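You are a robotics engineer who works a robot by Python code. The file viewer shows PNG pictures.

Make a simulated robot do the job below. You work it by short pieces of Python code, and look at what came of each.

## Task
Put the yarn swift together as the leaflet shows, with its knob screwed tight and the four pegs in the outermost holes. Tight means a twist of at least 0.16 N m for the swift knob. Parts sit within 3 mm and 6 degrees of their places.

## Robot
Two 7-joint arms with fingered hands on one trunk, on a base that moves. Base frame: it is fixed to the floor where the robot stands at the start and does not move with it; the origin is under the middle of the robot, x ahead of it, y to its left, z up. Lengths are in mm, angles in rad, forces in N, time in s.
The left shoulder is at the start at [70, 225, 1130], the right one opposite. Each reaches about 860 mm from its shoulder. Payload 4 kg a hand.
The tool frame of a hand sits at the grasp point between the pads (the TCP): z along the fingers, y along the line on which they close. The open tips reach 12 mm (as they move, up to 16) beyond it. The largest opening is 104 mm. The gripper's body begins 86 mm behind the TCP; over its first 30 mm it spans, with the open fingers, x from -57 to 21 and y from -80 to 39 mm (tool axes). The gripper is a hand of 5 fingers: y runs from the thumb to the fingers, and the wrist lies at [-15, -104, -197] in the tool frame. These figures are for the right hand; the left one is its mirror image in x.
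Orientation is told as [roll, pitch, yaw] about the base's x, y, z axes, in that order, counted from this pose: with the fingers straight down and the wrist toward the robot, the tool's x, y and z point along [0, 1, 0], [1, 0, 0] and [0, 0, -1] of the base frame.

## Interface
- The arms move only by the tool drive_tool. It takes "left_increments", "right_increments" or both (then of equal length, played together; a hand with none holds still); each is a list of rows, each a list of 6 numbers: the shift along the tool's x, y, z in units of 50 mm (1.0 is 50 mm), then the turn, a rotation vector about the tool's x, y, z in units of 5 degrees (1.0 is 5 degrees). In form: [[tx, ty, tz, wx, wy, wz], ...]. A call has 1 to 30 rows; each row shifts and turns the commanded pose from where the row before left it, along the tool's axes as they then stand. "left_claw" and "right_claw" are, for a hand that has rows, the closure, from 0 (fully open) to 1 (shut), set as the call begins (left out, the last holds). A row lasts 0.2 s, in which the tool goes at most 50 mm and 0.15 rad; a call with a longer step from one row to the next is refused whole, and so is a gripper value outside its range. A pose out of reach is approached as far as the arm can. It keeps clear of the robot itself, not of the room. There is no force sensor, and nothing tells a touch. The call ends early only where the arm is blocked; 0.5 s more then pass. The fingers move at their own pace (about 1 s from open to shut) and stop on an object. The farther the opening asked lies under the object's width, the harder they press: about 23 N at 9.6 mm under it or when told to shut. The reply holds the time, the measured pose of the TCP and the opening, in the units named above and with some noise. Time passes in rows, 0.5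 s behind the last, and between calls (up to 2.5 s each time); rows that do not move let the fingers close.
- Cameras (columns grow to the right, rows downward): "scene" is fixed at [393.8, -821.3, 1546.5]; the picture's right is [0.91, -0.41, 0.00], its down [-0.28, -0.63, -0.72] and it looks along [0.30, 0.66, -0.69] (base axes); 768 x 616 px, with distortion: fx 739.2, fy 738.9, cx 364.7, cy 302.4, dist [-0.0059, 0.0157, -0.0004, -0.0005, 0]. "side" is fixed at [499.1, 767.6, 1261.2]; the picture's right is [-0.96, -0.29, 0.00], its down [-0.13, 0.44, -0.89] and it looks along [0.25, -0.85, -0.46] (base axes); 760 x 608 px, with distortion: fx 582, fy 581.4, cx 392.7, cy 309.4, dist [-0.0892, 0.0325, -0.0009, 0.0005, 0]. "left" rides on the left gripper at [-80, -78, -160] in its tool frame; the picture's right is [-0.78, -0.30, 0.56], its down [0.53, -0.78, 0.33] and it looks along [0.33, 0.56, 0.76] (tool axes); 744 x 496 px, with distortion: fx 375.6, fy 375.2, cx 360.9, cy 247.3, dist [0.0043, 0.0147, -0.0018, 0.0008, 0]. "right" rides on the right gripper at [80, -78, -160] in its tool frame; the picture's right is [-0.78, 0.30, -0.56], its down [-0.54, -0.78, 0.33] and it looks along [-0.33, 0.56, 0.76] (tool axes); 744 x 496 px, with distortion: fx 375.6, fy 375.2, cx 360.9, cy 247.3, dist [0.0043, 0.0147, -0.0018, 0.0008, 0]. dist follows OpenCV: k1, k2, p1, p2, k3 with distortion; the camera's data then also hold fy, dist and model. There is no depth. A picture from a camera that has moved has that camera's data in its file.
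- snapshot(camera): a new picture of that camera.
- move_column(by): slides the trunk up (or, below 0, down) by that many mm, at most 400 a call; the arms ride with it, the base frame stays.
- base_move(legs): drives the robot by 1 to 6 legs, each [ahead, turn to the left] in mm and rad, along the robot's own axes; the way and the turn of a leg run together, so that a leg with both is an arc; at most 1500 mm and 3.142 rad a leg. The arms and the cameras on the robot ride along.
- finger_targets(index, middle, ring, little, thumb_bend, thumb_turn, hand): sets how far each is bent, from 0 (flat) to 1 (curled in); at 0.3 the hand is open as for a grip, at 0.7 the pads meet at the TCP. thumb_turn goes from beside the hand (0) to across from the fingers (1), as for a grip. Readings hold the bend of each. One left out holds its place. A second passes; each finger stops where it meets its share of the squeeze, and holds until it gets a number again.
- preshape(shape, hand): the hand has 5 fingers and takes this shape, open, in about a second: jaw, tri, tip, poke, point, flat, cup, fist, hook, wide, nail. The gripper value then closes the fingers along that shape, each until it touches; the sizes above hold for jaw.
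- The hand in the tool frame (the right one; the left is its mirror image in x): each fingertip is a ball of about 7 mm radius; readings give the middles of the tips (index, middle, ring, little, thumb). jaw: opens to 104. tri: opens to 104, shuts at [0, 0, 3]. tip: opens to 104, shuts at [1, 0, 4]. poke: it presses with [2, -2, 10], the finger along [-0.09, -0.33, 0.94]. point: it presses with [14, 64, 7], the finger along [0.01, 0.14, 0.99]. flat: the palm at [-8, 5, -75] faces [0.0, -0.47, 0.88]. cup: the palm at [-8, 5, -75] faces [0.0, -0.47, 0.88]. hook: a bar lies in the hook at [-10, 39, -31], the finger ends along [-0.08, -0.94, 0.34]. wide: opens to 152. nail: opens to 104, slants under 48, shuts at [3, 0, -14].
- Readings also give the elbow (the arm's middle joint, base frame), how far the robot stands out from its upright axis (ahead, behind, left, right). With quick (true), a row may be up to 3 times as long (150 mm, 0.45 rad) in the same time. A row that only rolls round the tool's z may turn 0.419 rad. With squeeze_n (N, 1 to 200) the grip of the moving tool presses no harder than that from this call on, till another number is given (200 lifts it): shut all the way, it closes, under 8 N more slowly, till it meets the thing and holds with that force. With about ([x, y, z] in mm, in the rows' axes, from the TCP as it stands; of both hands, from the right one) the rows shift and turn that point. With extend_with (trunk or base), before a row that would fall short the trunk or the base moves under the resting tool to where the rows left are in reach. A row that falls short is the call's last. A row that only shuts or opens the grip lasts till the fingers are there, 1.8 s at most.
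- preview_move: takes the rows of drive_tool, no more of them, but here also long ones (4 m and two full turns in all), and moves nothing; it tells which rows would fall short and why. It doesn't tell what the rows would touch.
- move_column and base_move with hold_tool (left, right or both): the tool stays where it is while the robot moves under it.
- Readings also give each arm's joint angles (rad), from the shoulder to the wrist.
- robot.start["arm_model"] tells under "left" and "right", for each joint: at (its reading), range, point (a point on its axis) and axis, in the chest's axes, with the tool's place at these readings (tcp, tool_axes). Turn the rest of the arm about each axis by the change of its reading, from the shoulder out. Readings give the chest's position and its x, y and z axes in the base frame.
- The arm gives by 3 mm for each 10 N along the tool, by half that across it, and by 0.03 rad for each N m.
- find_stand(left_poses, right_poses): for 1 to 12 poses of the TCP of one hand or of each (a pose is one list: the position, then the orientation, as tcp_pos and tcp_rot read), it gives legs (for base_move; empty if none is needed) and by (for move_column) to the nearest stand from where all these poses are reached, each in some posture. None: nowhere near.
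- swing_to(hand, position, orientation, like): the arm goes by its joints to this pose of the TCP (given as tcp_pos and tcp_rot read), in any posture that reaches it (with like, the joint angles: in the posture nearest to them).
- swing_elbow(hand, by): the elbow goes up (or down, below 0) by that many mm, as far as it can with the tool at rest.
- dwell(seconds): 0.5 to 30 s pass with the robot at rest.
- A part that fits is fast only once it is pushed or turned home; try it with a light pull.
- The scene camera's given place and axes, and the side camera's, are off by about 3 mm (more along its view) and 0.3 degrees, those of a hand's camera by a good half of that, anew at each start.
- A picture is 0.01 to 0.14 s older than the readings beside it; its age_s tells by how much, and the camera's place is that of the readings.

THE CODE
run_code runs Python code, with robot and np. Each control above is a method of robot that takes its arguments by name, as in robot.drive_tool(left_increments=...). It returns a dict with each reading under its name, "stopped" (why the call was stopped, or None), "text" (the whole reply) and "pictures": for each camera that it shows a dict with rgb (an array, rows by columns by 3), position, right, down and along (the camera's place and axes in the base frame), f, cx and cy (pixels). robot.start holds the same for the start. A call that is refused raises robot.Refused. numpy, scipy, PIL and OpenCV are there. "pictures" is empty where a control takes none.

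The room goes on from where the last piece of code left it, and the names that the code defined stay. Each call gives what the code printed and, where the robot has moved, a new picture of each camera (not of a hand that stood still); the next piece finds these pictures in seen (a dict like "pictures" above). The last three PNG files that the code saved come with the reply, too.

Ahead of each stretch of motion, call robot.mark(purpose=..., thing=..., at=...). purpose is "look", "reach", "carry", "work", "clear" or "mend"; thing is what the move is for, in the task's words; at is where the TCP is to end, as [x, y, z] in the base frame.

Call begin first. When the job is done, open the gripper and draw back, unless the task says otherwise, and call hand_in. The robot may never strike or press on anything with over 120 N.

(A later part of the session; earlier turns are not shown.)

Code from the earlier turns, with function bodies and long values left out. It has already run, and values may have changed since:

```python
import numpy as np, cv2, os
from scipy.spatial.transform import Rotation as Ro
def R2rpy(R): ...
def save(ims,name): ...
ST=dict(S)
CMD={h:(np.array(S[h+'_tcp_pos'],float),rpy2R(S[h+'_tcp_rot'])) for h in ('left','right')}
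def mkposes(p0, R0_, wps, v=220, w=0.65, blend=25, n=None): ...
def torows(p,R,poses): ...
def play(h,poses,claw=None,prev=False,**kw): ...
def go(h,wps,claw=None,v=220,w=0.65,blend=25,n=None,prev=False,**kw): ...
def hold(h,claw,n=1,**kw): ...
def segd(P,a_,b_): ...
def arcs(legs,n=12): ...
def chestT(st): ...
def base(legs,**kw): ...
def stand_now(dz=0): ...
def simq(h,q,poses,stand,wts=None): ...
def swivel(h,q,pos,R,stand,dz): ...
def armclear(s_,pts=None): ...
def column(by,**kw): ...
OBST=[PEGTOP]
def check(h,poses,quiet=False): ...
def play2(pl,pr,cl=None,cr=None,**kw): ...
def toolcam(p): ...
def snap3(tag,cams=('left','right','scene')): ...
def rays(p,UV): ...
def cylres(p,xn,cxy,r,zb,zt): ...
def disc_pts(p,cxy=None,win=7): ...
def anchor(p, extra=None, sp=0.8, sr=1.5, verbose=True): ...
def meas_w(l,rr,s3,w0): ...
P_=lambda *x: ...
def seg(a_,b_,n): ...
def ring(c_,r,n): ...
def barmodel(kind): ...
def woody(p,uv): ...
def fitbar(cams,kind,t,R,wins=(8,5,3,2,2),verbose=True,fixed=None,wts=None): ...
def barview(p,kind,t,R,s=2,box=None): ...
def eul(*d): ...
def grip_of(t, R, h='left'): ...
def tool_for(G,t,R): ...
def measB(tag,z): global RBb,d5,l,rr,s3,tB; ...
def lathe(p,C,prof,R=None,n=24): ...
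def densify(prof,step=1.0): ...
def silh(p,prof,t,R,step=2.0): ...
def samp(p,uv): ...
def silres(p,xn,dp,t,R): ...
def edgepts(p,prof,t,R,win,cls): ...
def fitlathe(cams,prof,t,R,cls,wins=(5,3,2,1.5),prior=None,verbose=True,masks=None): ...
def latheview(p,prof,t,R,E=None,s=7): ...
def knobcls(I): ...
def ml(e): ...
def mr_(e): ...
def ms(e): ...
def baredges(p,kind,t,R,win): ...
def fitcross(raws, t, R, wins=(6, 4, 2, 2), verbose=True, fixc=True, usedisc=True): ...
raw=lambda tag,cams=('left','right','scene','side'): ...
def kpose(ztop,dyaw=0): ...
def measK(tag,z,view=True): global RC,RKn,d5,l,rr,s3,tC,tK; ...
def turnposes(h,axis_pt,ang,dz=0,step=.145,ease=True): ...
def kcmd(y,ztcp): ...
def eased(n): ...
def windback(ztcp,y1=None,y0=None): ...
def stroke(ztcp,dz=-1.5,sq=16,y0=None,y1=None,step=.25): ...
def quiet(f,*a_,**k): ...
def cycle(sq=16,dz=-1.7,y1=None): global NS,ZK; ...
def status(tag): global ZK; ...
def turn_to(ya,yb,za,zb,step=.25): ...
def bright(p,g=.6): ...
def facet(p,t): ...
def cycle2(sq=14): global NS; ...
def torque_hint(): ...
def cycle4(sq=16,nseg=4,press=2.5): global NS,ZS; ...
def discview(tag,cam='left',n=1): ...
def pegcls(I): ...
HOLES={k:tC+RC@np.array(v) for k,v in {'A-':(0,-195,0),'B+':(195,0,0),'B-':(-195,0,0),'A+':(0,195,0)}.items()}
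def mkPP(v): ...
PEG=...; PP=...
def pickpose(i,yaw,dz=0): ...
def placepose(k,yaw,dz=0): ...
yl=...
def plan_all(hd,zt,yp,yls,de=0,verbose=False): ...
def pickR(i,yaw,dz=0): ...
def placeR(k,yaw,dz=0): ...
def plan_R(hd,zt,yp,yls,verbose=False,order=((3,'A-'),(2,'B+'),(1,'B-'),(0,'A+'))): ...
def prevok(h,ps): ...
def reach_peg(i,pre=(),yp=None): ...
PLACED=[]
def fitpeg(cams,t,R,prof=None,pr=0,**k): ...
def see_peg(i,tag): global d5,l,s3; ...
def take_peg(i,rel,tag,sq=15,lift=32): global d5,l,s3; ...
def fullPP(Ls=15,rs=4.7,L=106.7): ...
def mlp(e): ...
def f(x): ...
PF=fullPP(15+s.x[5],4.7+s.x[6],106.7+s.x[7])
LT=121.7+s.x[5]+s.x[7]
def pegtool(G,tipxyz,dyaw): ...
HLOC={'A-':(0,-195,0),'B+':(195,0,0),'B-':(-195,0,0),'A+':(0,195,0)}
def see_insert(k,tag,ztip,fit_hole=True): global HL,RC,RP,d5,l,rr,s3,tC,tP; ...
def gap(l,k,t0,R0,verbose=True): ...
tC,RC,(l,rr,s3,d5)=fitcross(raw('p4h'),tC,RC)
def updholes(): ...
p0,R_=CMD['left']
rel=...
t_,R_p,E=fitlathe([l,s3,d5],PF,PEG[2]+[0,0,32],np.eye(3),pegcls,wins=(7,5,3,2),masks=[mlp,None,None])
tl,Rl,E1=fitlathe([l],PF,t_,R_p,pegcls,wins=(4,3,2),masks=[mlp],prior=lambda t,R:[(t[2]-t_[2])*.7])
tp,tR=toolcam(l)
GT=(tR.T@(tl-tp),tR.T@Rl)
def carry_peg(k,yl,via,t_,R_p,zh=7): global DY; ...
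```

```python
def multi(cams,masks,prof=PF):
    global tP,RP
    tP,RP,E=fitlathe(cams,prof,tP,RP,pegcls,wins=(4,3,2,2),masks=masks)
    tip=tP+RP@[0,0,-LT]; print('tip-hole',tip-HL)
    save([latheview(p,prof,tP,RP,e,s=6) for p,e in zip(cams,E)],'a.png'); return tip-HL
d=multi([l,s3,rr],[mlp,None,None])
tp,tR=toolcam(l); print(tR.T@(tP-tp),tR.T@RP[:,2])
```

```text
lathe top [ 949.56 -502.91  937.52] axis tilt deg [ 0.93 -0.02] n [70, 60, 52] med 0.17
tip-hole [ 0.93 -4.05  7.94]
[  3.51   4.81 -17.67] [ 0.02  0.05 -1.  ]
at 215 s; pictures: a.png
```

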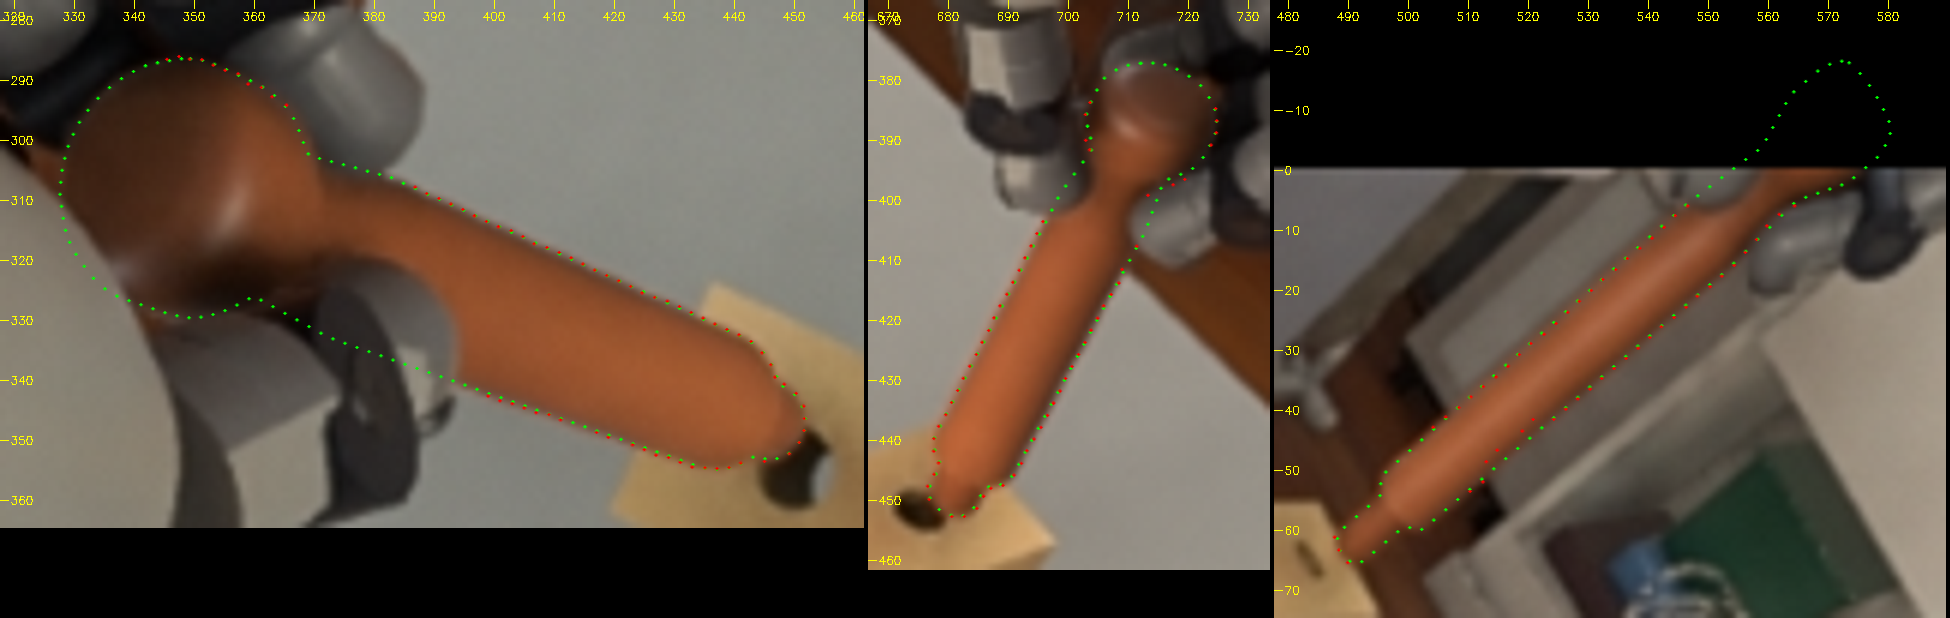

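```python
def start_in(depth=3):
    G=grip_of(tP,RP); dy=np.arctan2(RP[1,0],RP[0,0]); tip=tP+RP@[0,0,-LT]; z0=(tip-HL)[2]
    a_=pegtool(G,HL+[0,0,min(z0,3.5)],dy); p0,R0_=CMD['left']
    mid=((p0+a_[0])/2,Ro.from_rotvec((Ro.from_matrix(a_[1])*Ro.from_matrix(R0_).inv()).as_rotvec()/2).as_matrix()@R0_)
    ps=[mid,a_]+[pegtool(G,HL+[0,0,z],dy) for z in (2,-.5,-depth)]
    print('yaw',R2rpy(R0_),R2rpy(a_[1]))
    play('left',ps)
GT=(tR.T@(tP-tp),tR.T@RP)
start_in()
d=see_insert('B+','p3d',-3,fit_hole=False)
```

```text
yaw [ 0.01 -0.04 -0.7 ] [ 0.02 -0.05 -0.7 ]
t 216.3 left pos [ 940.8 -500.4  907.6] rpy [0.017, -0.057, -0.707] open 10.3 stopped None | meas-cmd [ 0.21 -4.04 -0.42] [-0.0057, 0.0007, -0.0067]
   tips [[-6.3, 12.0, 3.2], [11.1, 12.3, 5.1], [27.8, 8.1, -0.1], [42.5, 10.1, -12.3], [-0.3, -8.5, 2.4]] q [ 1.26  0.43 -1.42  0.95  0.9  -0.84  0.67] chest [228.5, -185.7, 1237.7]
cross [ 751.71 -492.07  807.28] rpy deg [-0.19  0.07 -2.41] n [91, 310, 401, 436] {'left': array([ 0.48, -0.81,  0.45, -0.29, -0.26, -0.28]), 'right': array([ 0.53, -1.17,  0.44, -1.48,  1.71, -0.8 ])}
lathe top [ 941.84 -499.7   929.96] axis tilt deg [-1.22  0.46] n [68] med 0.09
hole [ 946.53 -500.26  807.03] tip-hole [-2.08 -0.42  0.68] tilt [-1.22  0.46] slid [-3.78  0.21  3.76]
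at 216 s; pictures: scene, left, side, a.png, b.png
```

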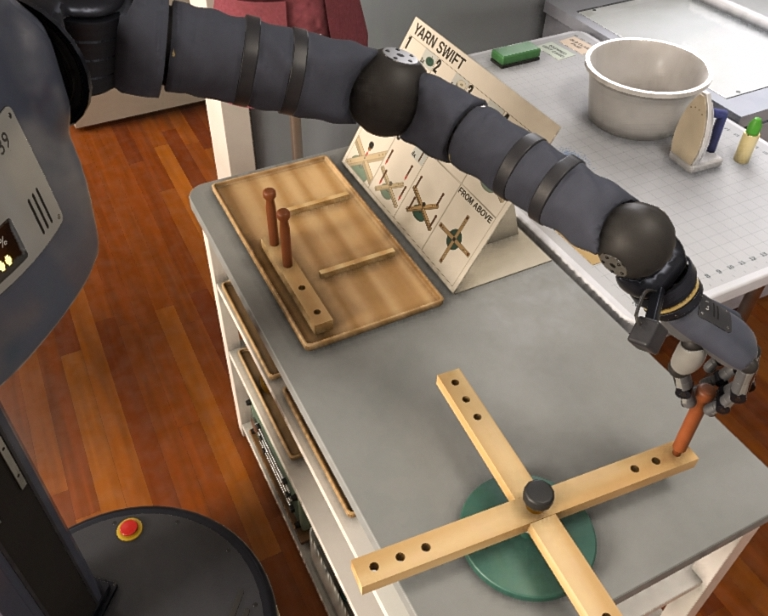

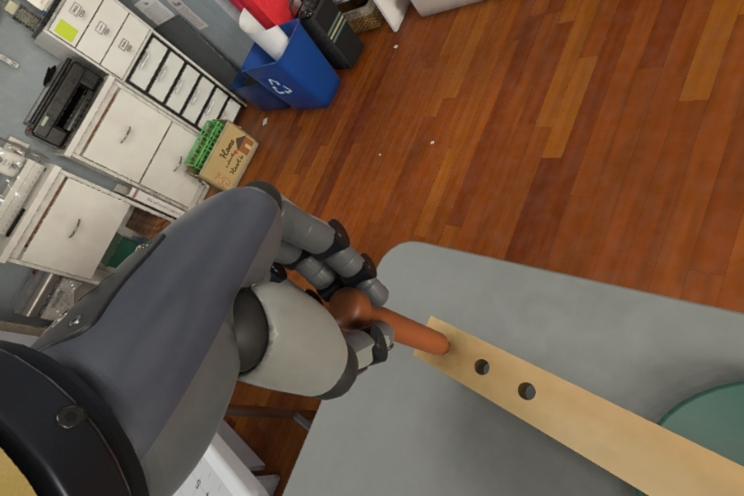

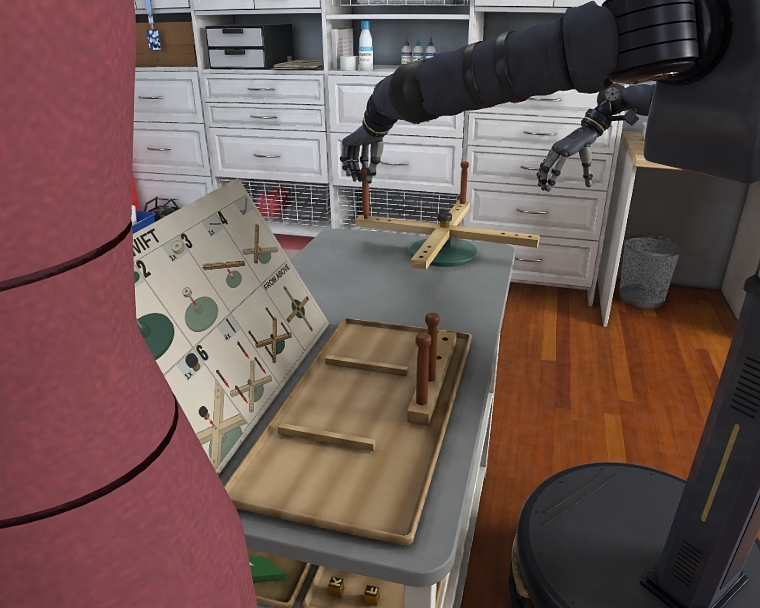

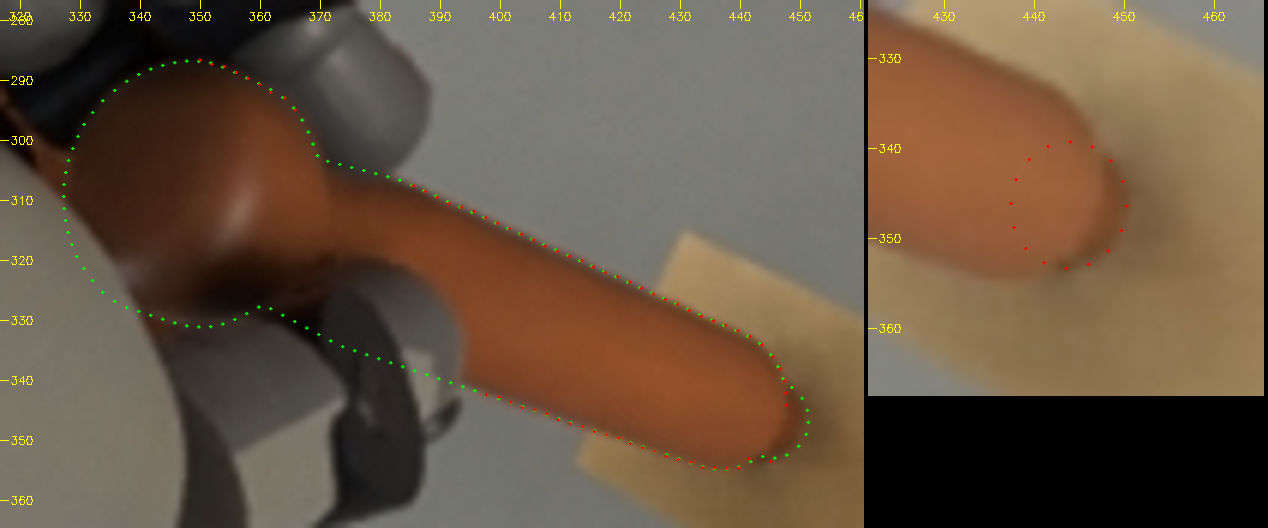

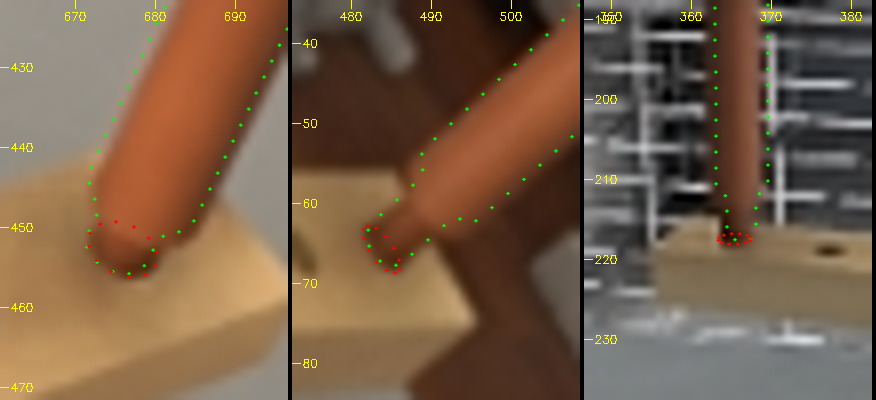

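```python
tP=tP+[2,0,-4]
d=multi([l,s3,rr],[mlp,None,None],PP)
```

```text
lathe top [ 945.27 -499.79  925.74] axis tilt deg [-0.45  0.35] n [67, 56, 45] med 0.13
tip-hole [-0.31 -0.28 -3.55]
at 216 s; pictures: a.png
```

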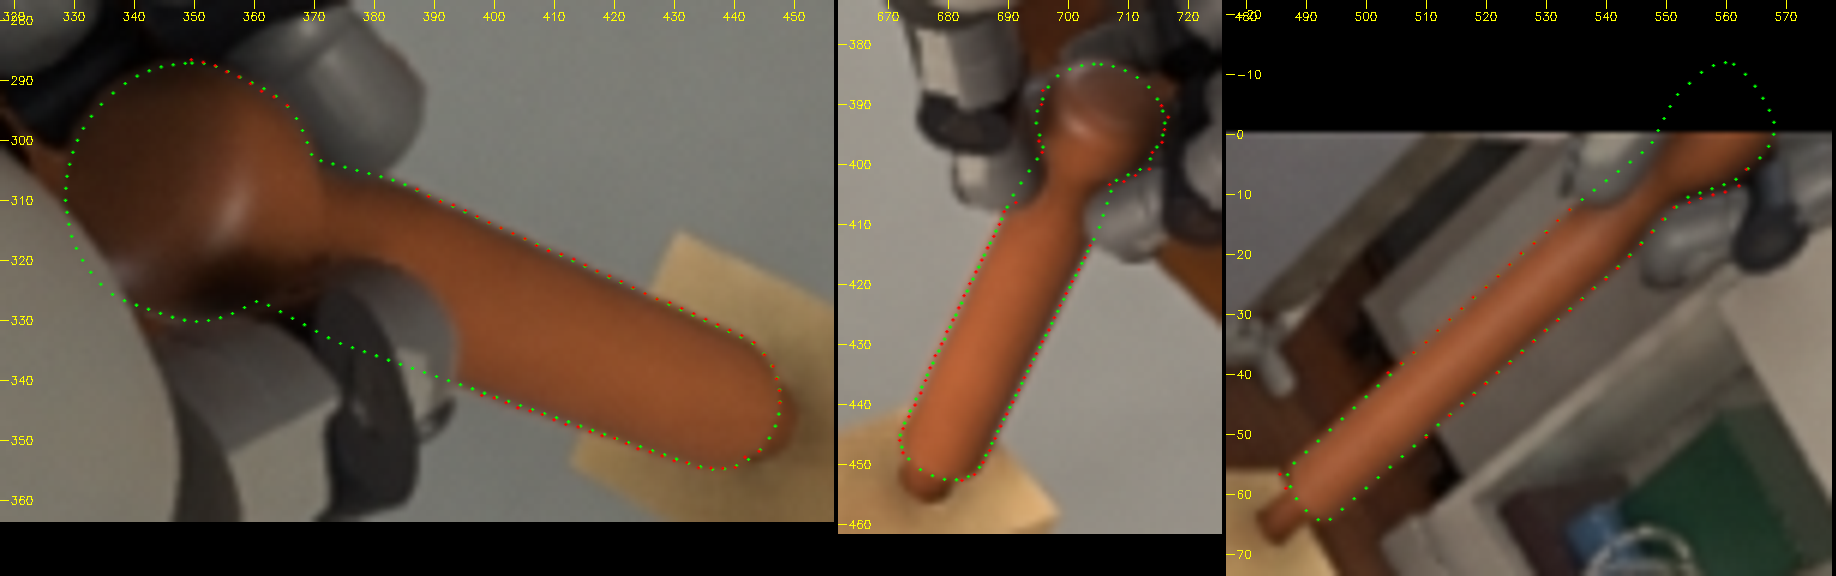

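```python
def seat(k,tag,dz):
    global tC,RC,l,rr,s3,d5,HL
    p0,R_=CMD['left']
    robot.mark(purpose='work',thing='peg',at=(p0+[0,0,-dz]).round().tolist())
    go('left',[(p0+[0,0,-dz],R_)],v=25)
    snap3(tag,('left','right','scene','side')); tC,RC,(l,rr,s3,d5)=fitcross(raw(tag),tC,RC)
    HL=tC+RC@np.array(HLOC[k])
    return gap(l,k,HL+[0,0,106.7],np.eye(3))
tP,RP,E=seat('B+','p3e',13.3)
d=multi([l,s3,rr],[mlp,None,None],PP)
```

```text
t 217.6 left pos [ 940.8 -499.9  893.9] rpy [0.017, -0.057, -0.707] open 10.3 stopped None | meas-cmd [ 0.21 -3.54 -0.82] [-0.0057, 0.0007, -0.0067]
   tips [[-6.3, 12.0, 3.2], [11.1, 12.3, 5.1], [27.8, 8.1, -0.1], [42.5, 10.1, -12.3], [-0.3, -8.5, 2.4]] q [ 1.24  0.41 -1.42  0.93  0.89 -0.81  0.67] chest [228.4, -185.6, 1237.7]
cross [ 751.67 -492.05  807.3 ] rpy deg [-0.21  0.15 -2.44] n [83, 303, 390, 426] {'left': array([ 0.24, -0.38, -0.48, -0.15,  0.07,  1.84]), 'right': array([ 0.29, -1.12,  0.48, -1.98,  1.08, -1.16])}
shoulder-hole [-2.6  -0.59  4.39] tilt vs bar [-1.36  0.05] n 74
lathe top [ 945.   -500.35  913.85] axis tilt deg [-0.41  0.2 ] n [70, 59, 49] med 0.15
tip-hole [ -0.62  -0.43 -15.19]
at 218 s; pictures: scene, left, side, a.png
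```

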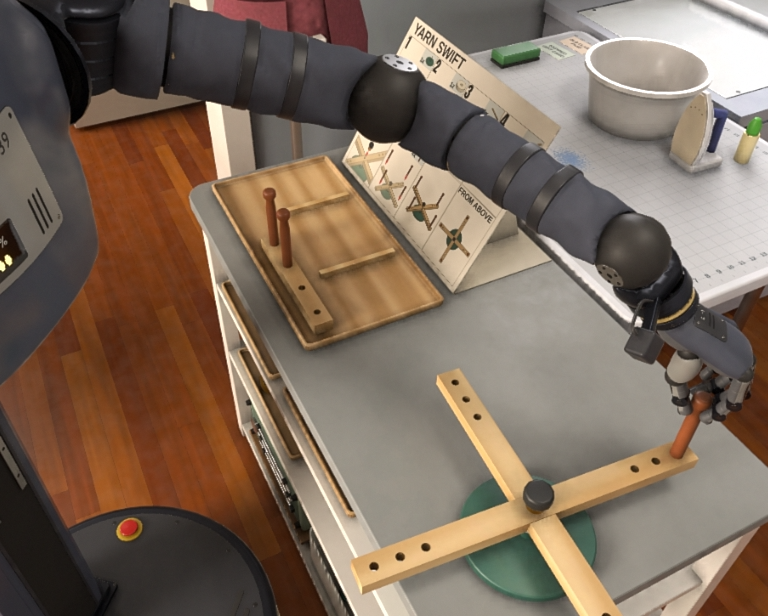

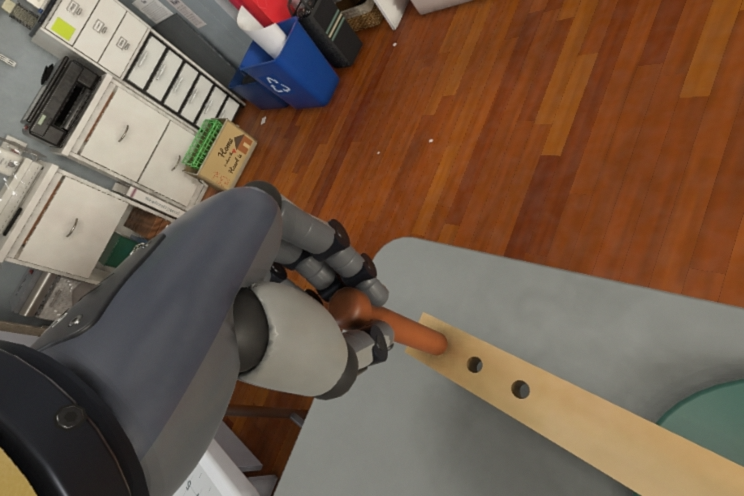

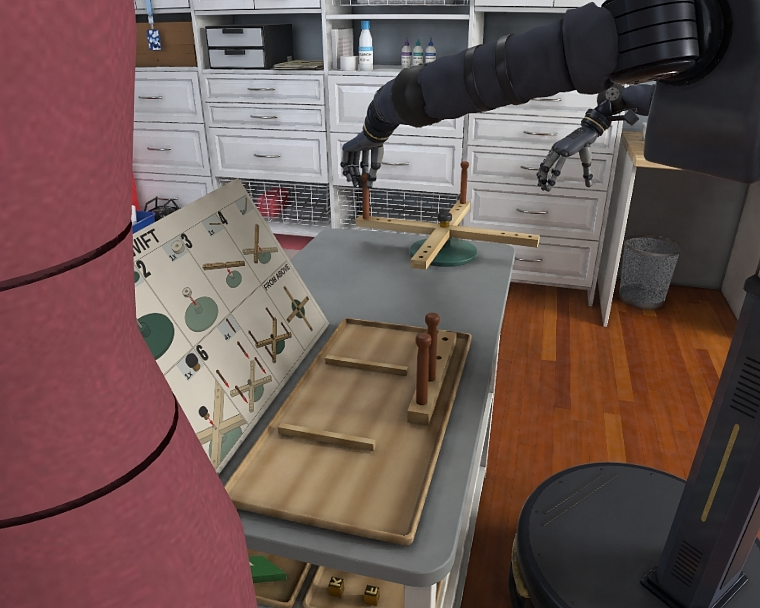

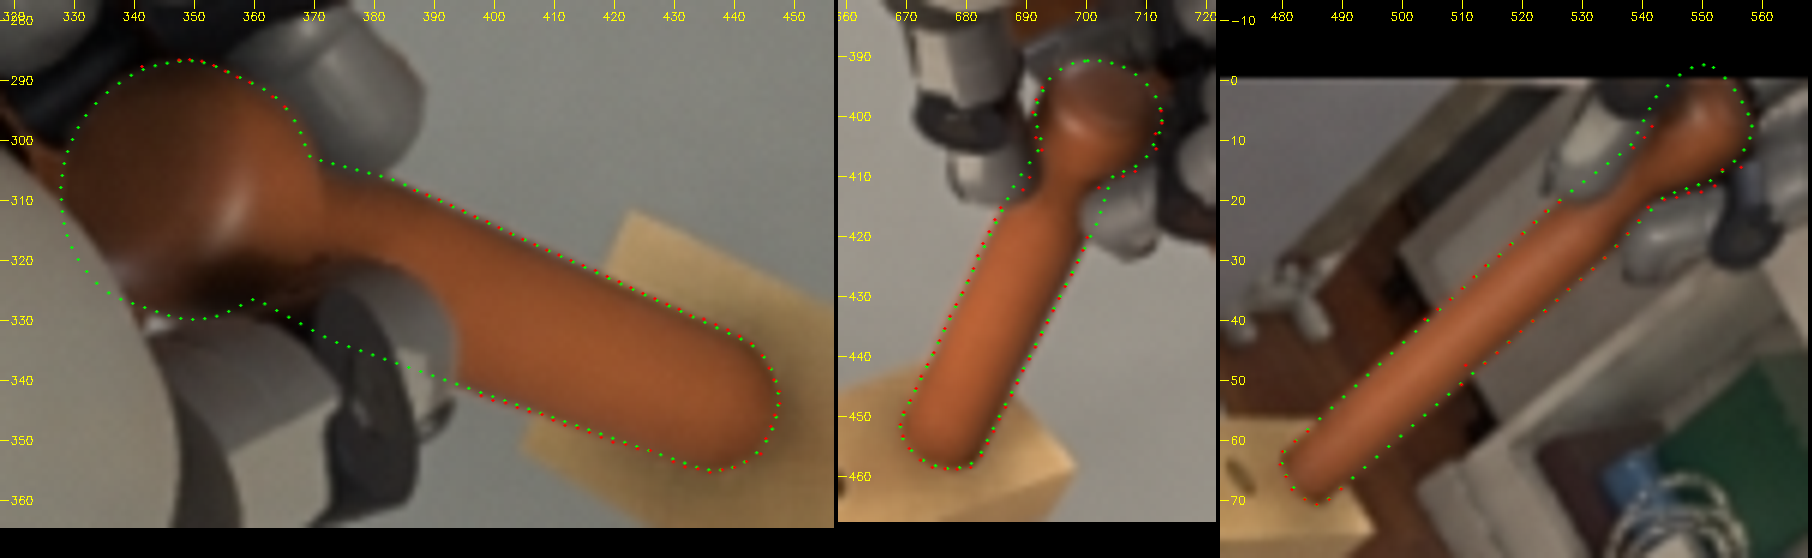

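```python
p0,R_=CMD['left']
robot.mark(purpose='clear',thing='peg',at=(p0+[0,0,68]).round().tolist())
hold('left',0.69,n=2)
updholes(); PLACED[:]=[HOLES[k]+[0,0,107] for k in ('A-','B+')]
if reach_peg(1,pre=[(p0+[0,0,68],R_)]):
    rel=see_peg(1,'p2a')
```

```text
t 219.0 left pos [ 940.7 -500.1  893.8] rpy [0.017, -0.057, -0.707] open 33.0 stopped None | meas-cmd [ 0.11 -3.74 -0.92] [-0.0057, 0.0007, -0.0067]
   tips [[-6.4, 22.9, 3.9], [10.9, 23.3, 4.5], [26.7, 22.9, 0.4], [42.9, 26.3, -12.3], [-0.8, -24.1, 2.1]] q [ 1.24  0.41 -1.42  0.93  0.89 -0.81  0.67] chest [228.5, -185.6, 1237.7]
check left 20 {'err': 0.02, 'm': 0.3, 'cl': 181.74, 'elz': 1146.5} end el [ 455.38  276.84 1260.46] [ 1.38  2.19 -2.19  2.04  2.22 -0.59 -1.59]
t 222.9 left pos [654.1  57.4 895.7] rpy [-0.003, -0.003, -1.461] open 33.1 stopped None | meas-cmd [ 4.02 -1.61 -0.34] [-0.0033, 0.0026, -0.011]
   tips [[-6.4, 22.9, 3.9], [10.9, 23.3, 4.5], [26.7, 22.9, 0.4], [42.9, 26.3, -12.3], [-0.8, -24.1, 2.1]] q [ 1.28  2.24 -2.01  2.11  2.24 -0.67 -1.53] chest [228.2, -185.7, 1237.7]
lathe top [652.83  59.33 872.8 ] axis tilt deg [ 0.17 -0.04] n [70] med 0.12
peg in tool [-0.7  -0.38 20.75] tool-cmd [ 3.44 -0.74 -2.75]
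at 223 s; pictures: scene, left, side, a.png
```

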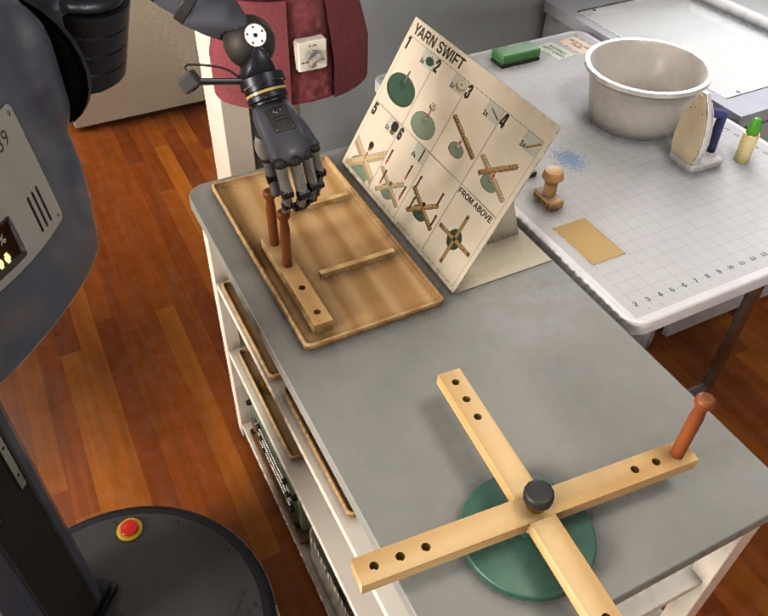

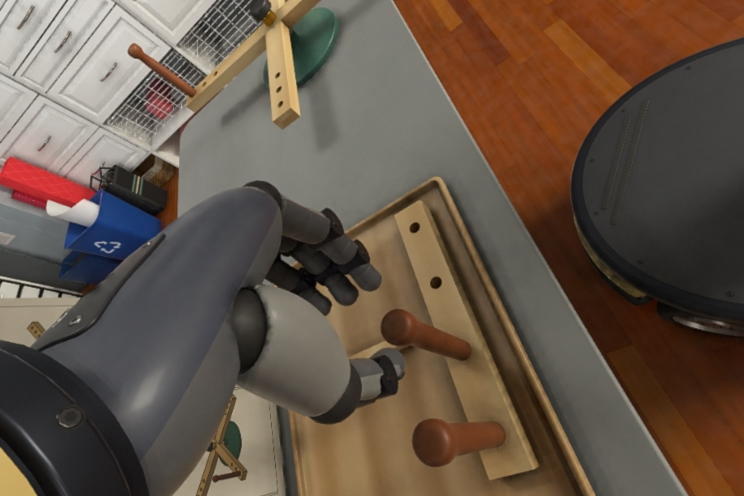

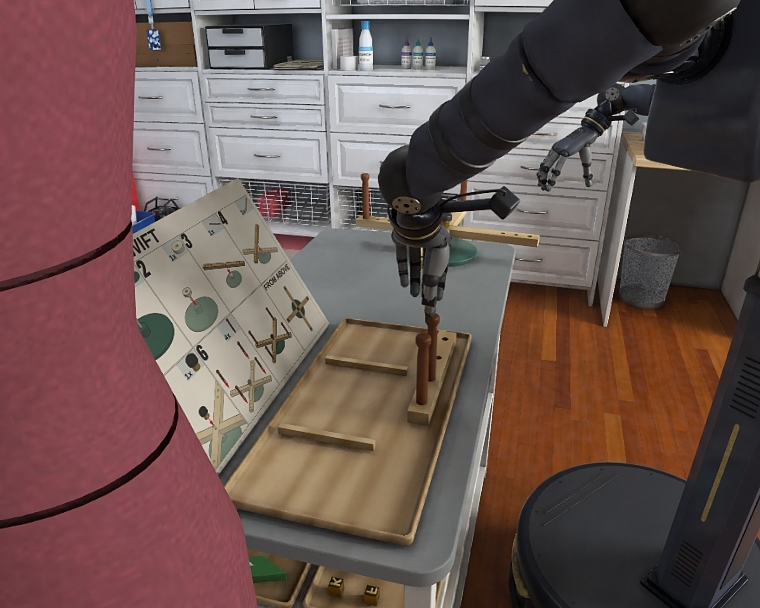

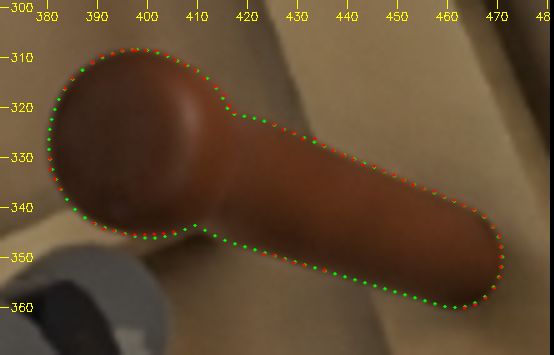

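```python
l0=take_peg(1,rel,'p2b')
t_,R_p,E=fitlathe([l,s3,d5],PF,PEG[1]+[0,0,32],np.eye(3),pegcls,wins=(7,5,3,2),masks=[mlp,None,None])
tp,tR=toolcam(l); GT=(tR.T@(t_-tp),tR.T@R_p); print(GT)
save([latheview(l,PF,t_,R_p,E[0],s=6),latheview(s3,PF,t_,R_p,E[1],s=6),latheview(d5,PF,t_,R_p,E[2],s=6)],'a.png')
```

```text
t 224.2 left pos [652.   59.5 851.2] rpy [-0.005, -0.001, -1.461] open 33.1 stopped None | meas-cmd [ 5.23 -0.29 -2.59] [-0.0016, 0.0049, -0.011]
   tips [[-6.4, 22.9, 3.9], [10.9, 23.3, 4.5], [26.7, 22.9, 0.4], [42.9, 26.3, -12.3], [-0.8, -24.1, 2.1]] q [ 1.36  2.17 -2.18  2.04  2.24 -0.59 -1.61] chest [228.0, -185.8, 1237.7]
t 226.3 left pos [652.1  59.5 851.3] rpy [-0.005, -0.001, -1.461] open 7.8 stopped None | meas-cmd [ 5.33 -0.29 -2.49] [-0.0016, 0.0049, -0.011]
   tips [[-5.9, 13.2, 3.6], [11.0, 8.7, 4.4], [27.9, 6.2, 0.2], [43.2, 8.4, -12.2], [-1.3, -10.1, 1.7]] q [ 1.36  2.17 -2.18  2.04  2.24 -0.59 -1.61] chest [228.0, -185.7, 1237.7]
t 227.5 left pos [650.9  59.6 882.9] rpy [-0.004, 0.0, -1.46] open 7.5 stopped None | meas-cmd [ 4.13 -0.19 -2.89] [-0.0005, 0.004, -0.01]
   tips [[-5.9, 13.2, 3.6], [11.0, 8.7, 4.4], [27.9, 6.2, 0.2], [43.2, 8.4, -12.2], [-1.5, -10.8, 2.2]] q [ 1.3   2.23 -2.05  2.1   2.23 -0.65 -1.55] chest [228.0, -185.7, 1237.7]
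lathe top [650.7   56.91 905.21] axis tilt deg [-0.34 -1.82] n [62, 35, 36] med 0.15
(array([  0.17,   2.72, -19.29]), array([[ 0.99,  0.12, -0.01],
       [ 0.12, -0.99,  0.03],
       [-0.01, -0.03, -1.  ]]))
at 227 s; pictures: scene, left, side, a.png
```

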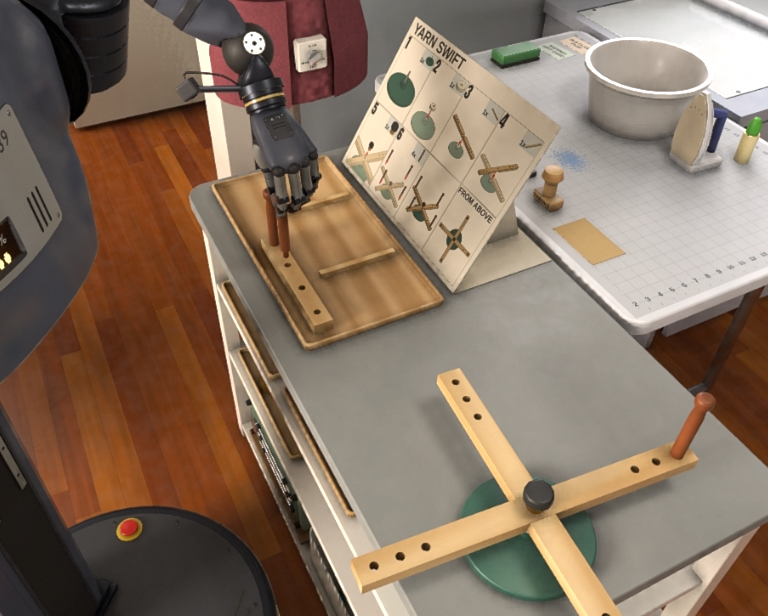

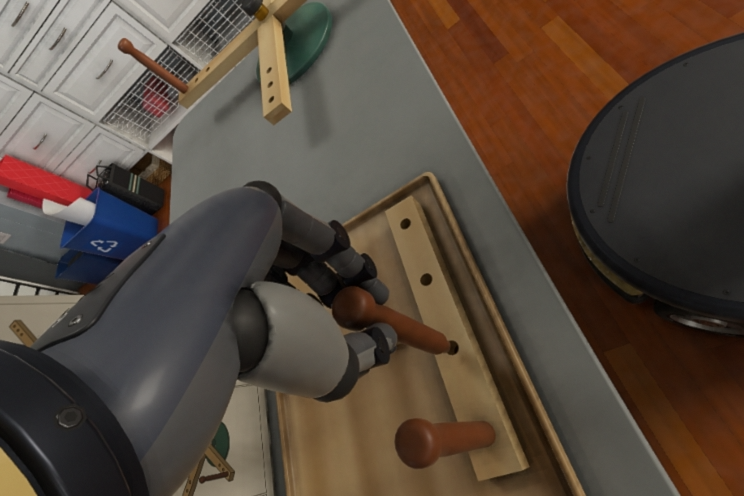

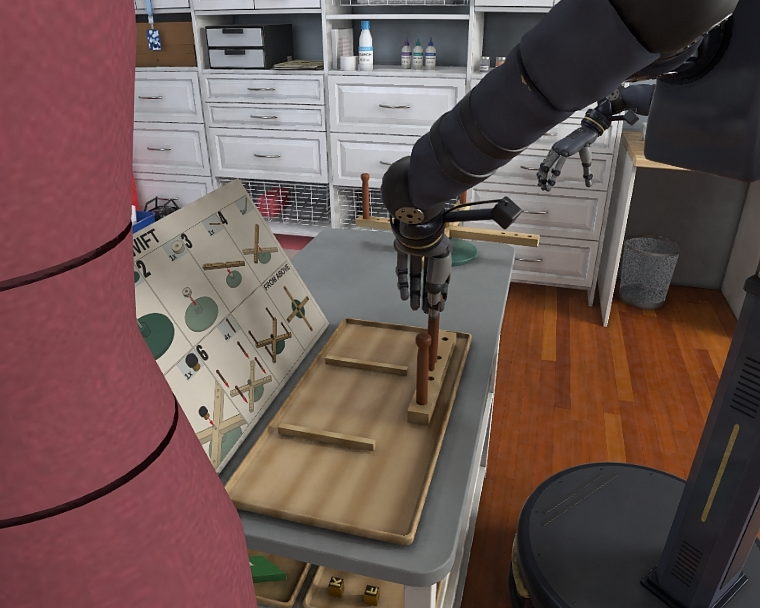

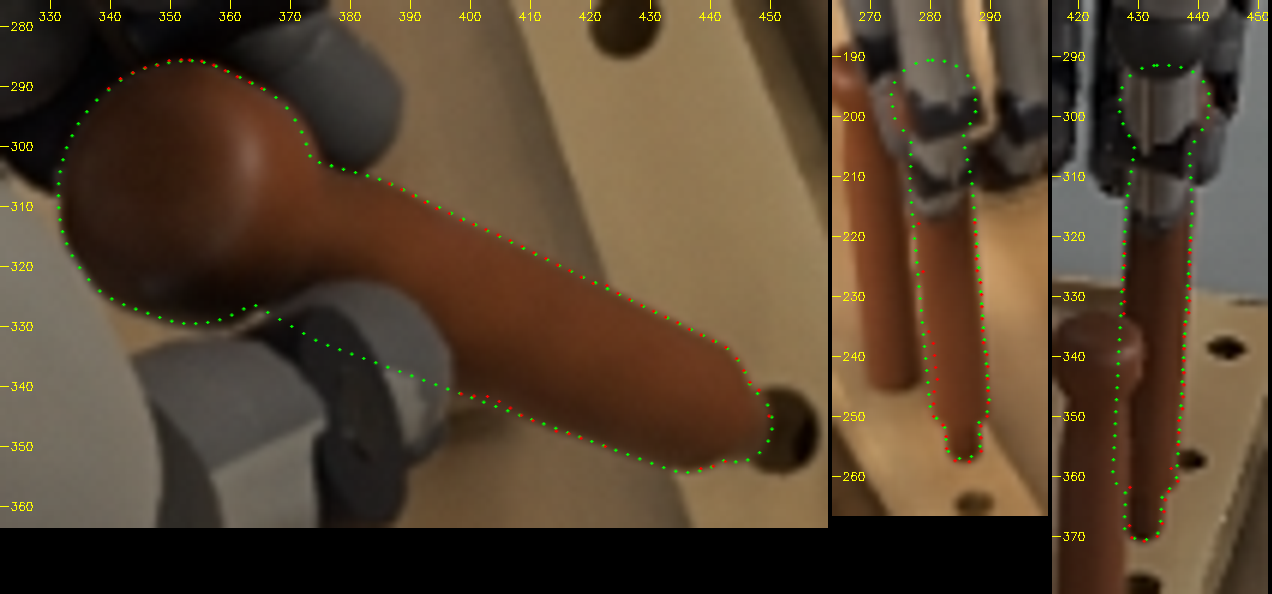

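```python
def carry_peg(k,yl,via,t_,R_p,zh=7,yb=-0.010,dry=False):
    global DY
    G=grip_of(t_,R_p); DY=yl-R2rpy(CMD['left'][1])[2]; H=HOLES[k].copy()
    D=H-t_; H[:2]-=yb*np.array([-D[1],D[0]])
    wps=[pegtool(G,(x,y,z),DY*f_) for x,y,z,f_ in via]+[pegtool(G,(H[0],H[1],H[2]+35),DY),pegtool(G,H+[0,0,zh],DY)]
    ps=mkposes(*CMD['left'],wps,v=220,blend=22); full=ps+mkposes(*ps[-1],[pegtool(G,H-[0,0,17],DY)]); c=check('left',full)
    if dry: return c
    if c['err']<1 and c['cl']>100 and c['m']>.05 and prevok('left',full[:30]):
        robot.mark(purpose='carry',thing='peg',at=full[-1][0].round().tolist()); play('left',ps); return True
    return False
OBST[:]=[np.array([PEG[0]]+PLACED)]
via=[(640,-50,825,.2),(585,-370,850,.8)]
cs={y:carry_peg('B-',y,via,t_,R_p,dry=True) for y in (-1.45,-1.6,-1.8)}
yl=next(y for y in cs if cs[y]['m']>.15 and cs[y]['err']<1); print(yl)
if carry_peg('B-',yl,via,t_,R_p,zh=8):
    d=see_insert('B-','p2c',8)
    d=multi([l,s3,rr],[mlp,None,None])
```

```text
check left 18 {'err': 28.02, 'm': 0.0, 'cl': 217.34, 'elz': 1100.52} end el [ 718.14 -102.75 1100.52] [ 1.09  0.51 -1.55  2.    0.62 -1.06  0.84]
check left 18 {'err': 14.19, 'm': 0.0, 'cl': 217.34, 'elz': 1100.17} end el [ 719.18  -95.23 1100.17] [ 1.08  0.53 -1.51  1.97  0.75 -0.97  0.62]
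check left 18 {'err': 0.05, 'm': 0.01, 'cl': 217.33, 'elz': 1105.24} end el [ 721.92  -92.05 1105.24] [ 1.1   0.54 -1.5   1.91  0.95 -0.88  0.3 ]
Traceback (most recent call last):
  File "code98", line 14, in <module>
    yl=next(y for y in cs if cs[y]['m']>.15 and cs[y]['err']<1); print(yl)
StopIteration
at 227 s; pictures: none, as the robot has not moved
```

```python
print([j['range'] for j in robot.start['arm_model']['left']['joints']] if 'joints' in robot.start['arm_model']['left'] else robot.start['arm_model']['left'].keys())
def trial(k,yl,via):
    G=grip_of(t_,R_p); DY=yl-R2rpy(CMD['left'][1])[2]; H=HOLES[k].copy()
    wps=[pegtool(G,(x,y,z),DY*f_) for x,y,z,f_ in via]+[pegtool(G,(H[0],H[1],H[2]+35),DY),pegtool(G,H+[0,0,8],DY)]
    ps=mkposes(*CMD['left'],wps,v=220,blend=22); full=ps+mkposes(*ps[-1],[pegtool(G,H-[0,0,17],DY)])
    o=simq('left',ST['left_joint angles'],full,stand_now()); return full,o
full,o=trial('B-',-1.8,via)
for (p,R),x in zip(full,o): print(p.round(),x['q'],round(x['m'],2))
print(robot.preview_move(left_increments=torows(*CMD['left'],full))['text'])
```

```text
dict_keys(['at', 'range', 'point', 'axis', 'slides', 'tcp', 'tool_axes'])
[646.  50. 890.] [ 1.28  2.24 -2.03  2.14  2.21 -0.63 -1.52] 0.32
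[643.  21. 901.] [ 1.23  2.21 -1.97  2.22  2.17 -0.58 -1.42] 0.3
[639. -18. 916.] [ 1.15  2.16 -1.88  2.31  2.1  -0.52 -1.27] 0.21
[634. -57. 928.] [ 1.07  2.08 -1.76  2.39  1.98 -0.45 -1.07] 0.13
[628. -98. 932.] [ 0.96  1.97 -1.63  2.45  1.74 -0.4  -0.74] 0.07
[ 621. -139.  935.] [ 0.95  1.84 -1.56  2.49  1.43 -0.44 -0.36] 0.02
[ 614. -180.  938.] [ 0.99  1.68 -1.53  2.51  1.23 -0.54 -0.08] 0.01
[ 607. -221.  941.] [ 1.03  1.51 -1.49  2.5   1.11 -0.65  0.1 ] 0.01
[ 600. -262.  945.] [ 1.06  1.34 -1.47  2.47  1.05 -0.75  0.22] 0.04
[ 593. -303.  948.] [ 1.09  1.17 -1.45  2.42  1.03 -0.84  0.3 ] 0.1
[ 586. -344.  951.] [ 1.12  1.01 -1.44  2.34  1.02 -0.9   0.34] 0.17
[ 577. -385.  952.] [ 1.14  0.87 -1.44  2.26  1.02 -0.95  0.36] 0.26
[ 567. -425.  949.] [ 1.16  0.72 -1.44  2.15  1.02 -0.97  0.37] 0.36
[ 558. -465.  945.] [ 1.17  0.59 -1.45  2.04  1.02 -0.97  0.35] 0.47
[ 554. -480.  929.] [ 1.15  0.54 -1.47  1.98  1.   -0.95  0.34] 0.54
[ 554. -480.  918.] [ 1.13  0.54 -1.48  1.96  0.98 -0.93  0.33] 0.55
[ 554. -480.  906.] [ 1.11  0.54 -1.49  1.95  0.96 -0.91  0.33] 0.57
[ 554. -480.  893.] [ 1.09  0.54 -1.5   1.93  0.94 -0.89  0.32] 0.59
every row is in reach
left fingertips at the last pose, as now bent (base frame): [[544.0, -491.0, 889.0], [561.0, -491.0, 889.0], [579.0, -492.0, 892.0], [593.0, -498.0, 904.0], [554.0, -469.0, 890.0]]
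at 227 s; pictures: scene, side
```

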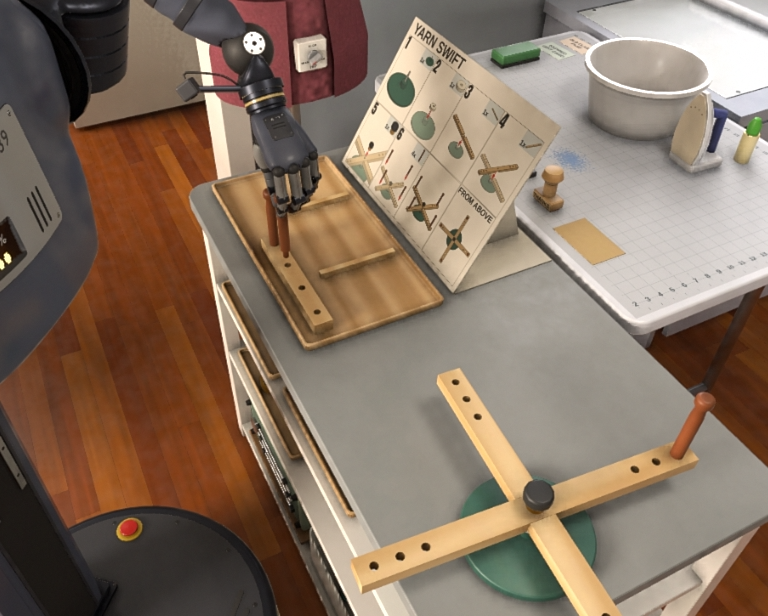

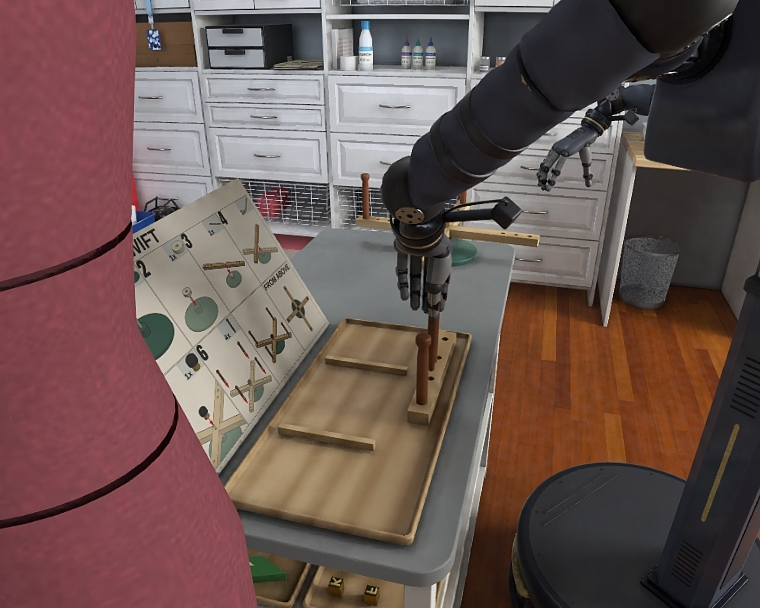

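```python
via=[(672,-70,820,.3),(655,-270,840,.75)]
c=carry_peg('B-',-1.8,via,t_,R_p,dry=True)
if c['m']>.1 and carry_peg('B-',-1.8,via,t_,R_p,zh=8):
    d=see_insert('B-','p2c',8)
    d=multi([l,s3,rr],[mlp,None,None])
```

```text
check left 18 {'err': 0.03, 'm': 0.17, 'cl': 216.44, 'elz': 1110.12} end el [ 723.87  -93.24 1110.12] [ 1.12  0.54 -1.53  1.91  0.96 -0.87  0.31]
check left 18 {'err': 0.03, 'm': 0.17, 'cl': 216.44, 'elz': 1110.12} end el [ 723.87  -93.25 1110.12] [ 1.12  0.54 -1.53  1.91  0.96 -0.87  0.31]
t 231.1 left pos [ 558.5 -483.3  917.5] rpy [-0.006, -0.033, -1.812] open 6.5 stopped None | meas-cmd [-0.73 -2.13 -0.59] [-0.003, -0.0032, -0.012]
   tips [[-5.9, 13.2, 3.6], [10.8, 8.7, 4.0], [27.9, 6.2, 0.2], [43.2, 8.4, -12.2], [-0.5, -11.0, 2.4]] q [ 1.16  0.55 -1.51  1.94  1.   -0.9   0.31] chest [229.2, -184.5, 1239.1]
cross [ 751.7  -492.21  807.36] rpy deg [-0.07  0.29 -2.55] n [144, 300, 381, 415] {'left': array([-0.58, -0.19, -0.45, -0.52,  2.22, -0.23]), 'right': array([ 0.51, -0.9 ,  0.45, -2.17,  1.  , -0.81])}
lathe top [ 558.25 -483.1   938.36] axis tilt deg [-0.21  1.  ] n [24] med 0.12
hole [ 556.89 -483.54  808.35] tip-hole [ 1.8  -1.69  7.76] tilt [-0.21  1.  ] slid [0.16 1.23 0.02]
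hole seen [-0.03  0.04  0.  ] 0.08696025700351528
lathe top [ 558.13 -482.55  938.87] axis tilt deg [0.43 2.67] n [26, 31, 65] med 0.13
tip-hole [ 0.32 -4.7   8.39]
at 231 s; pictures: scene, left, side, b.png, a.png
```

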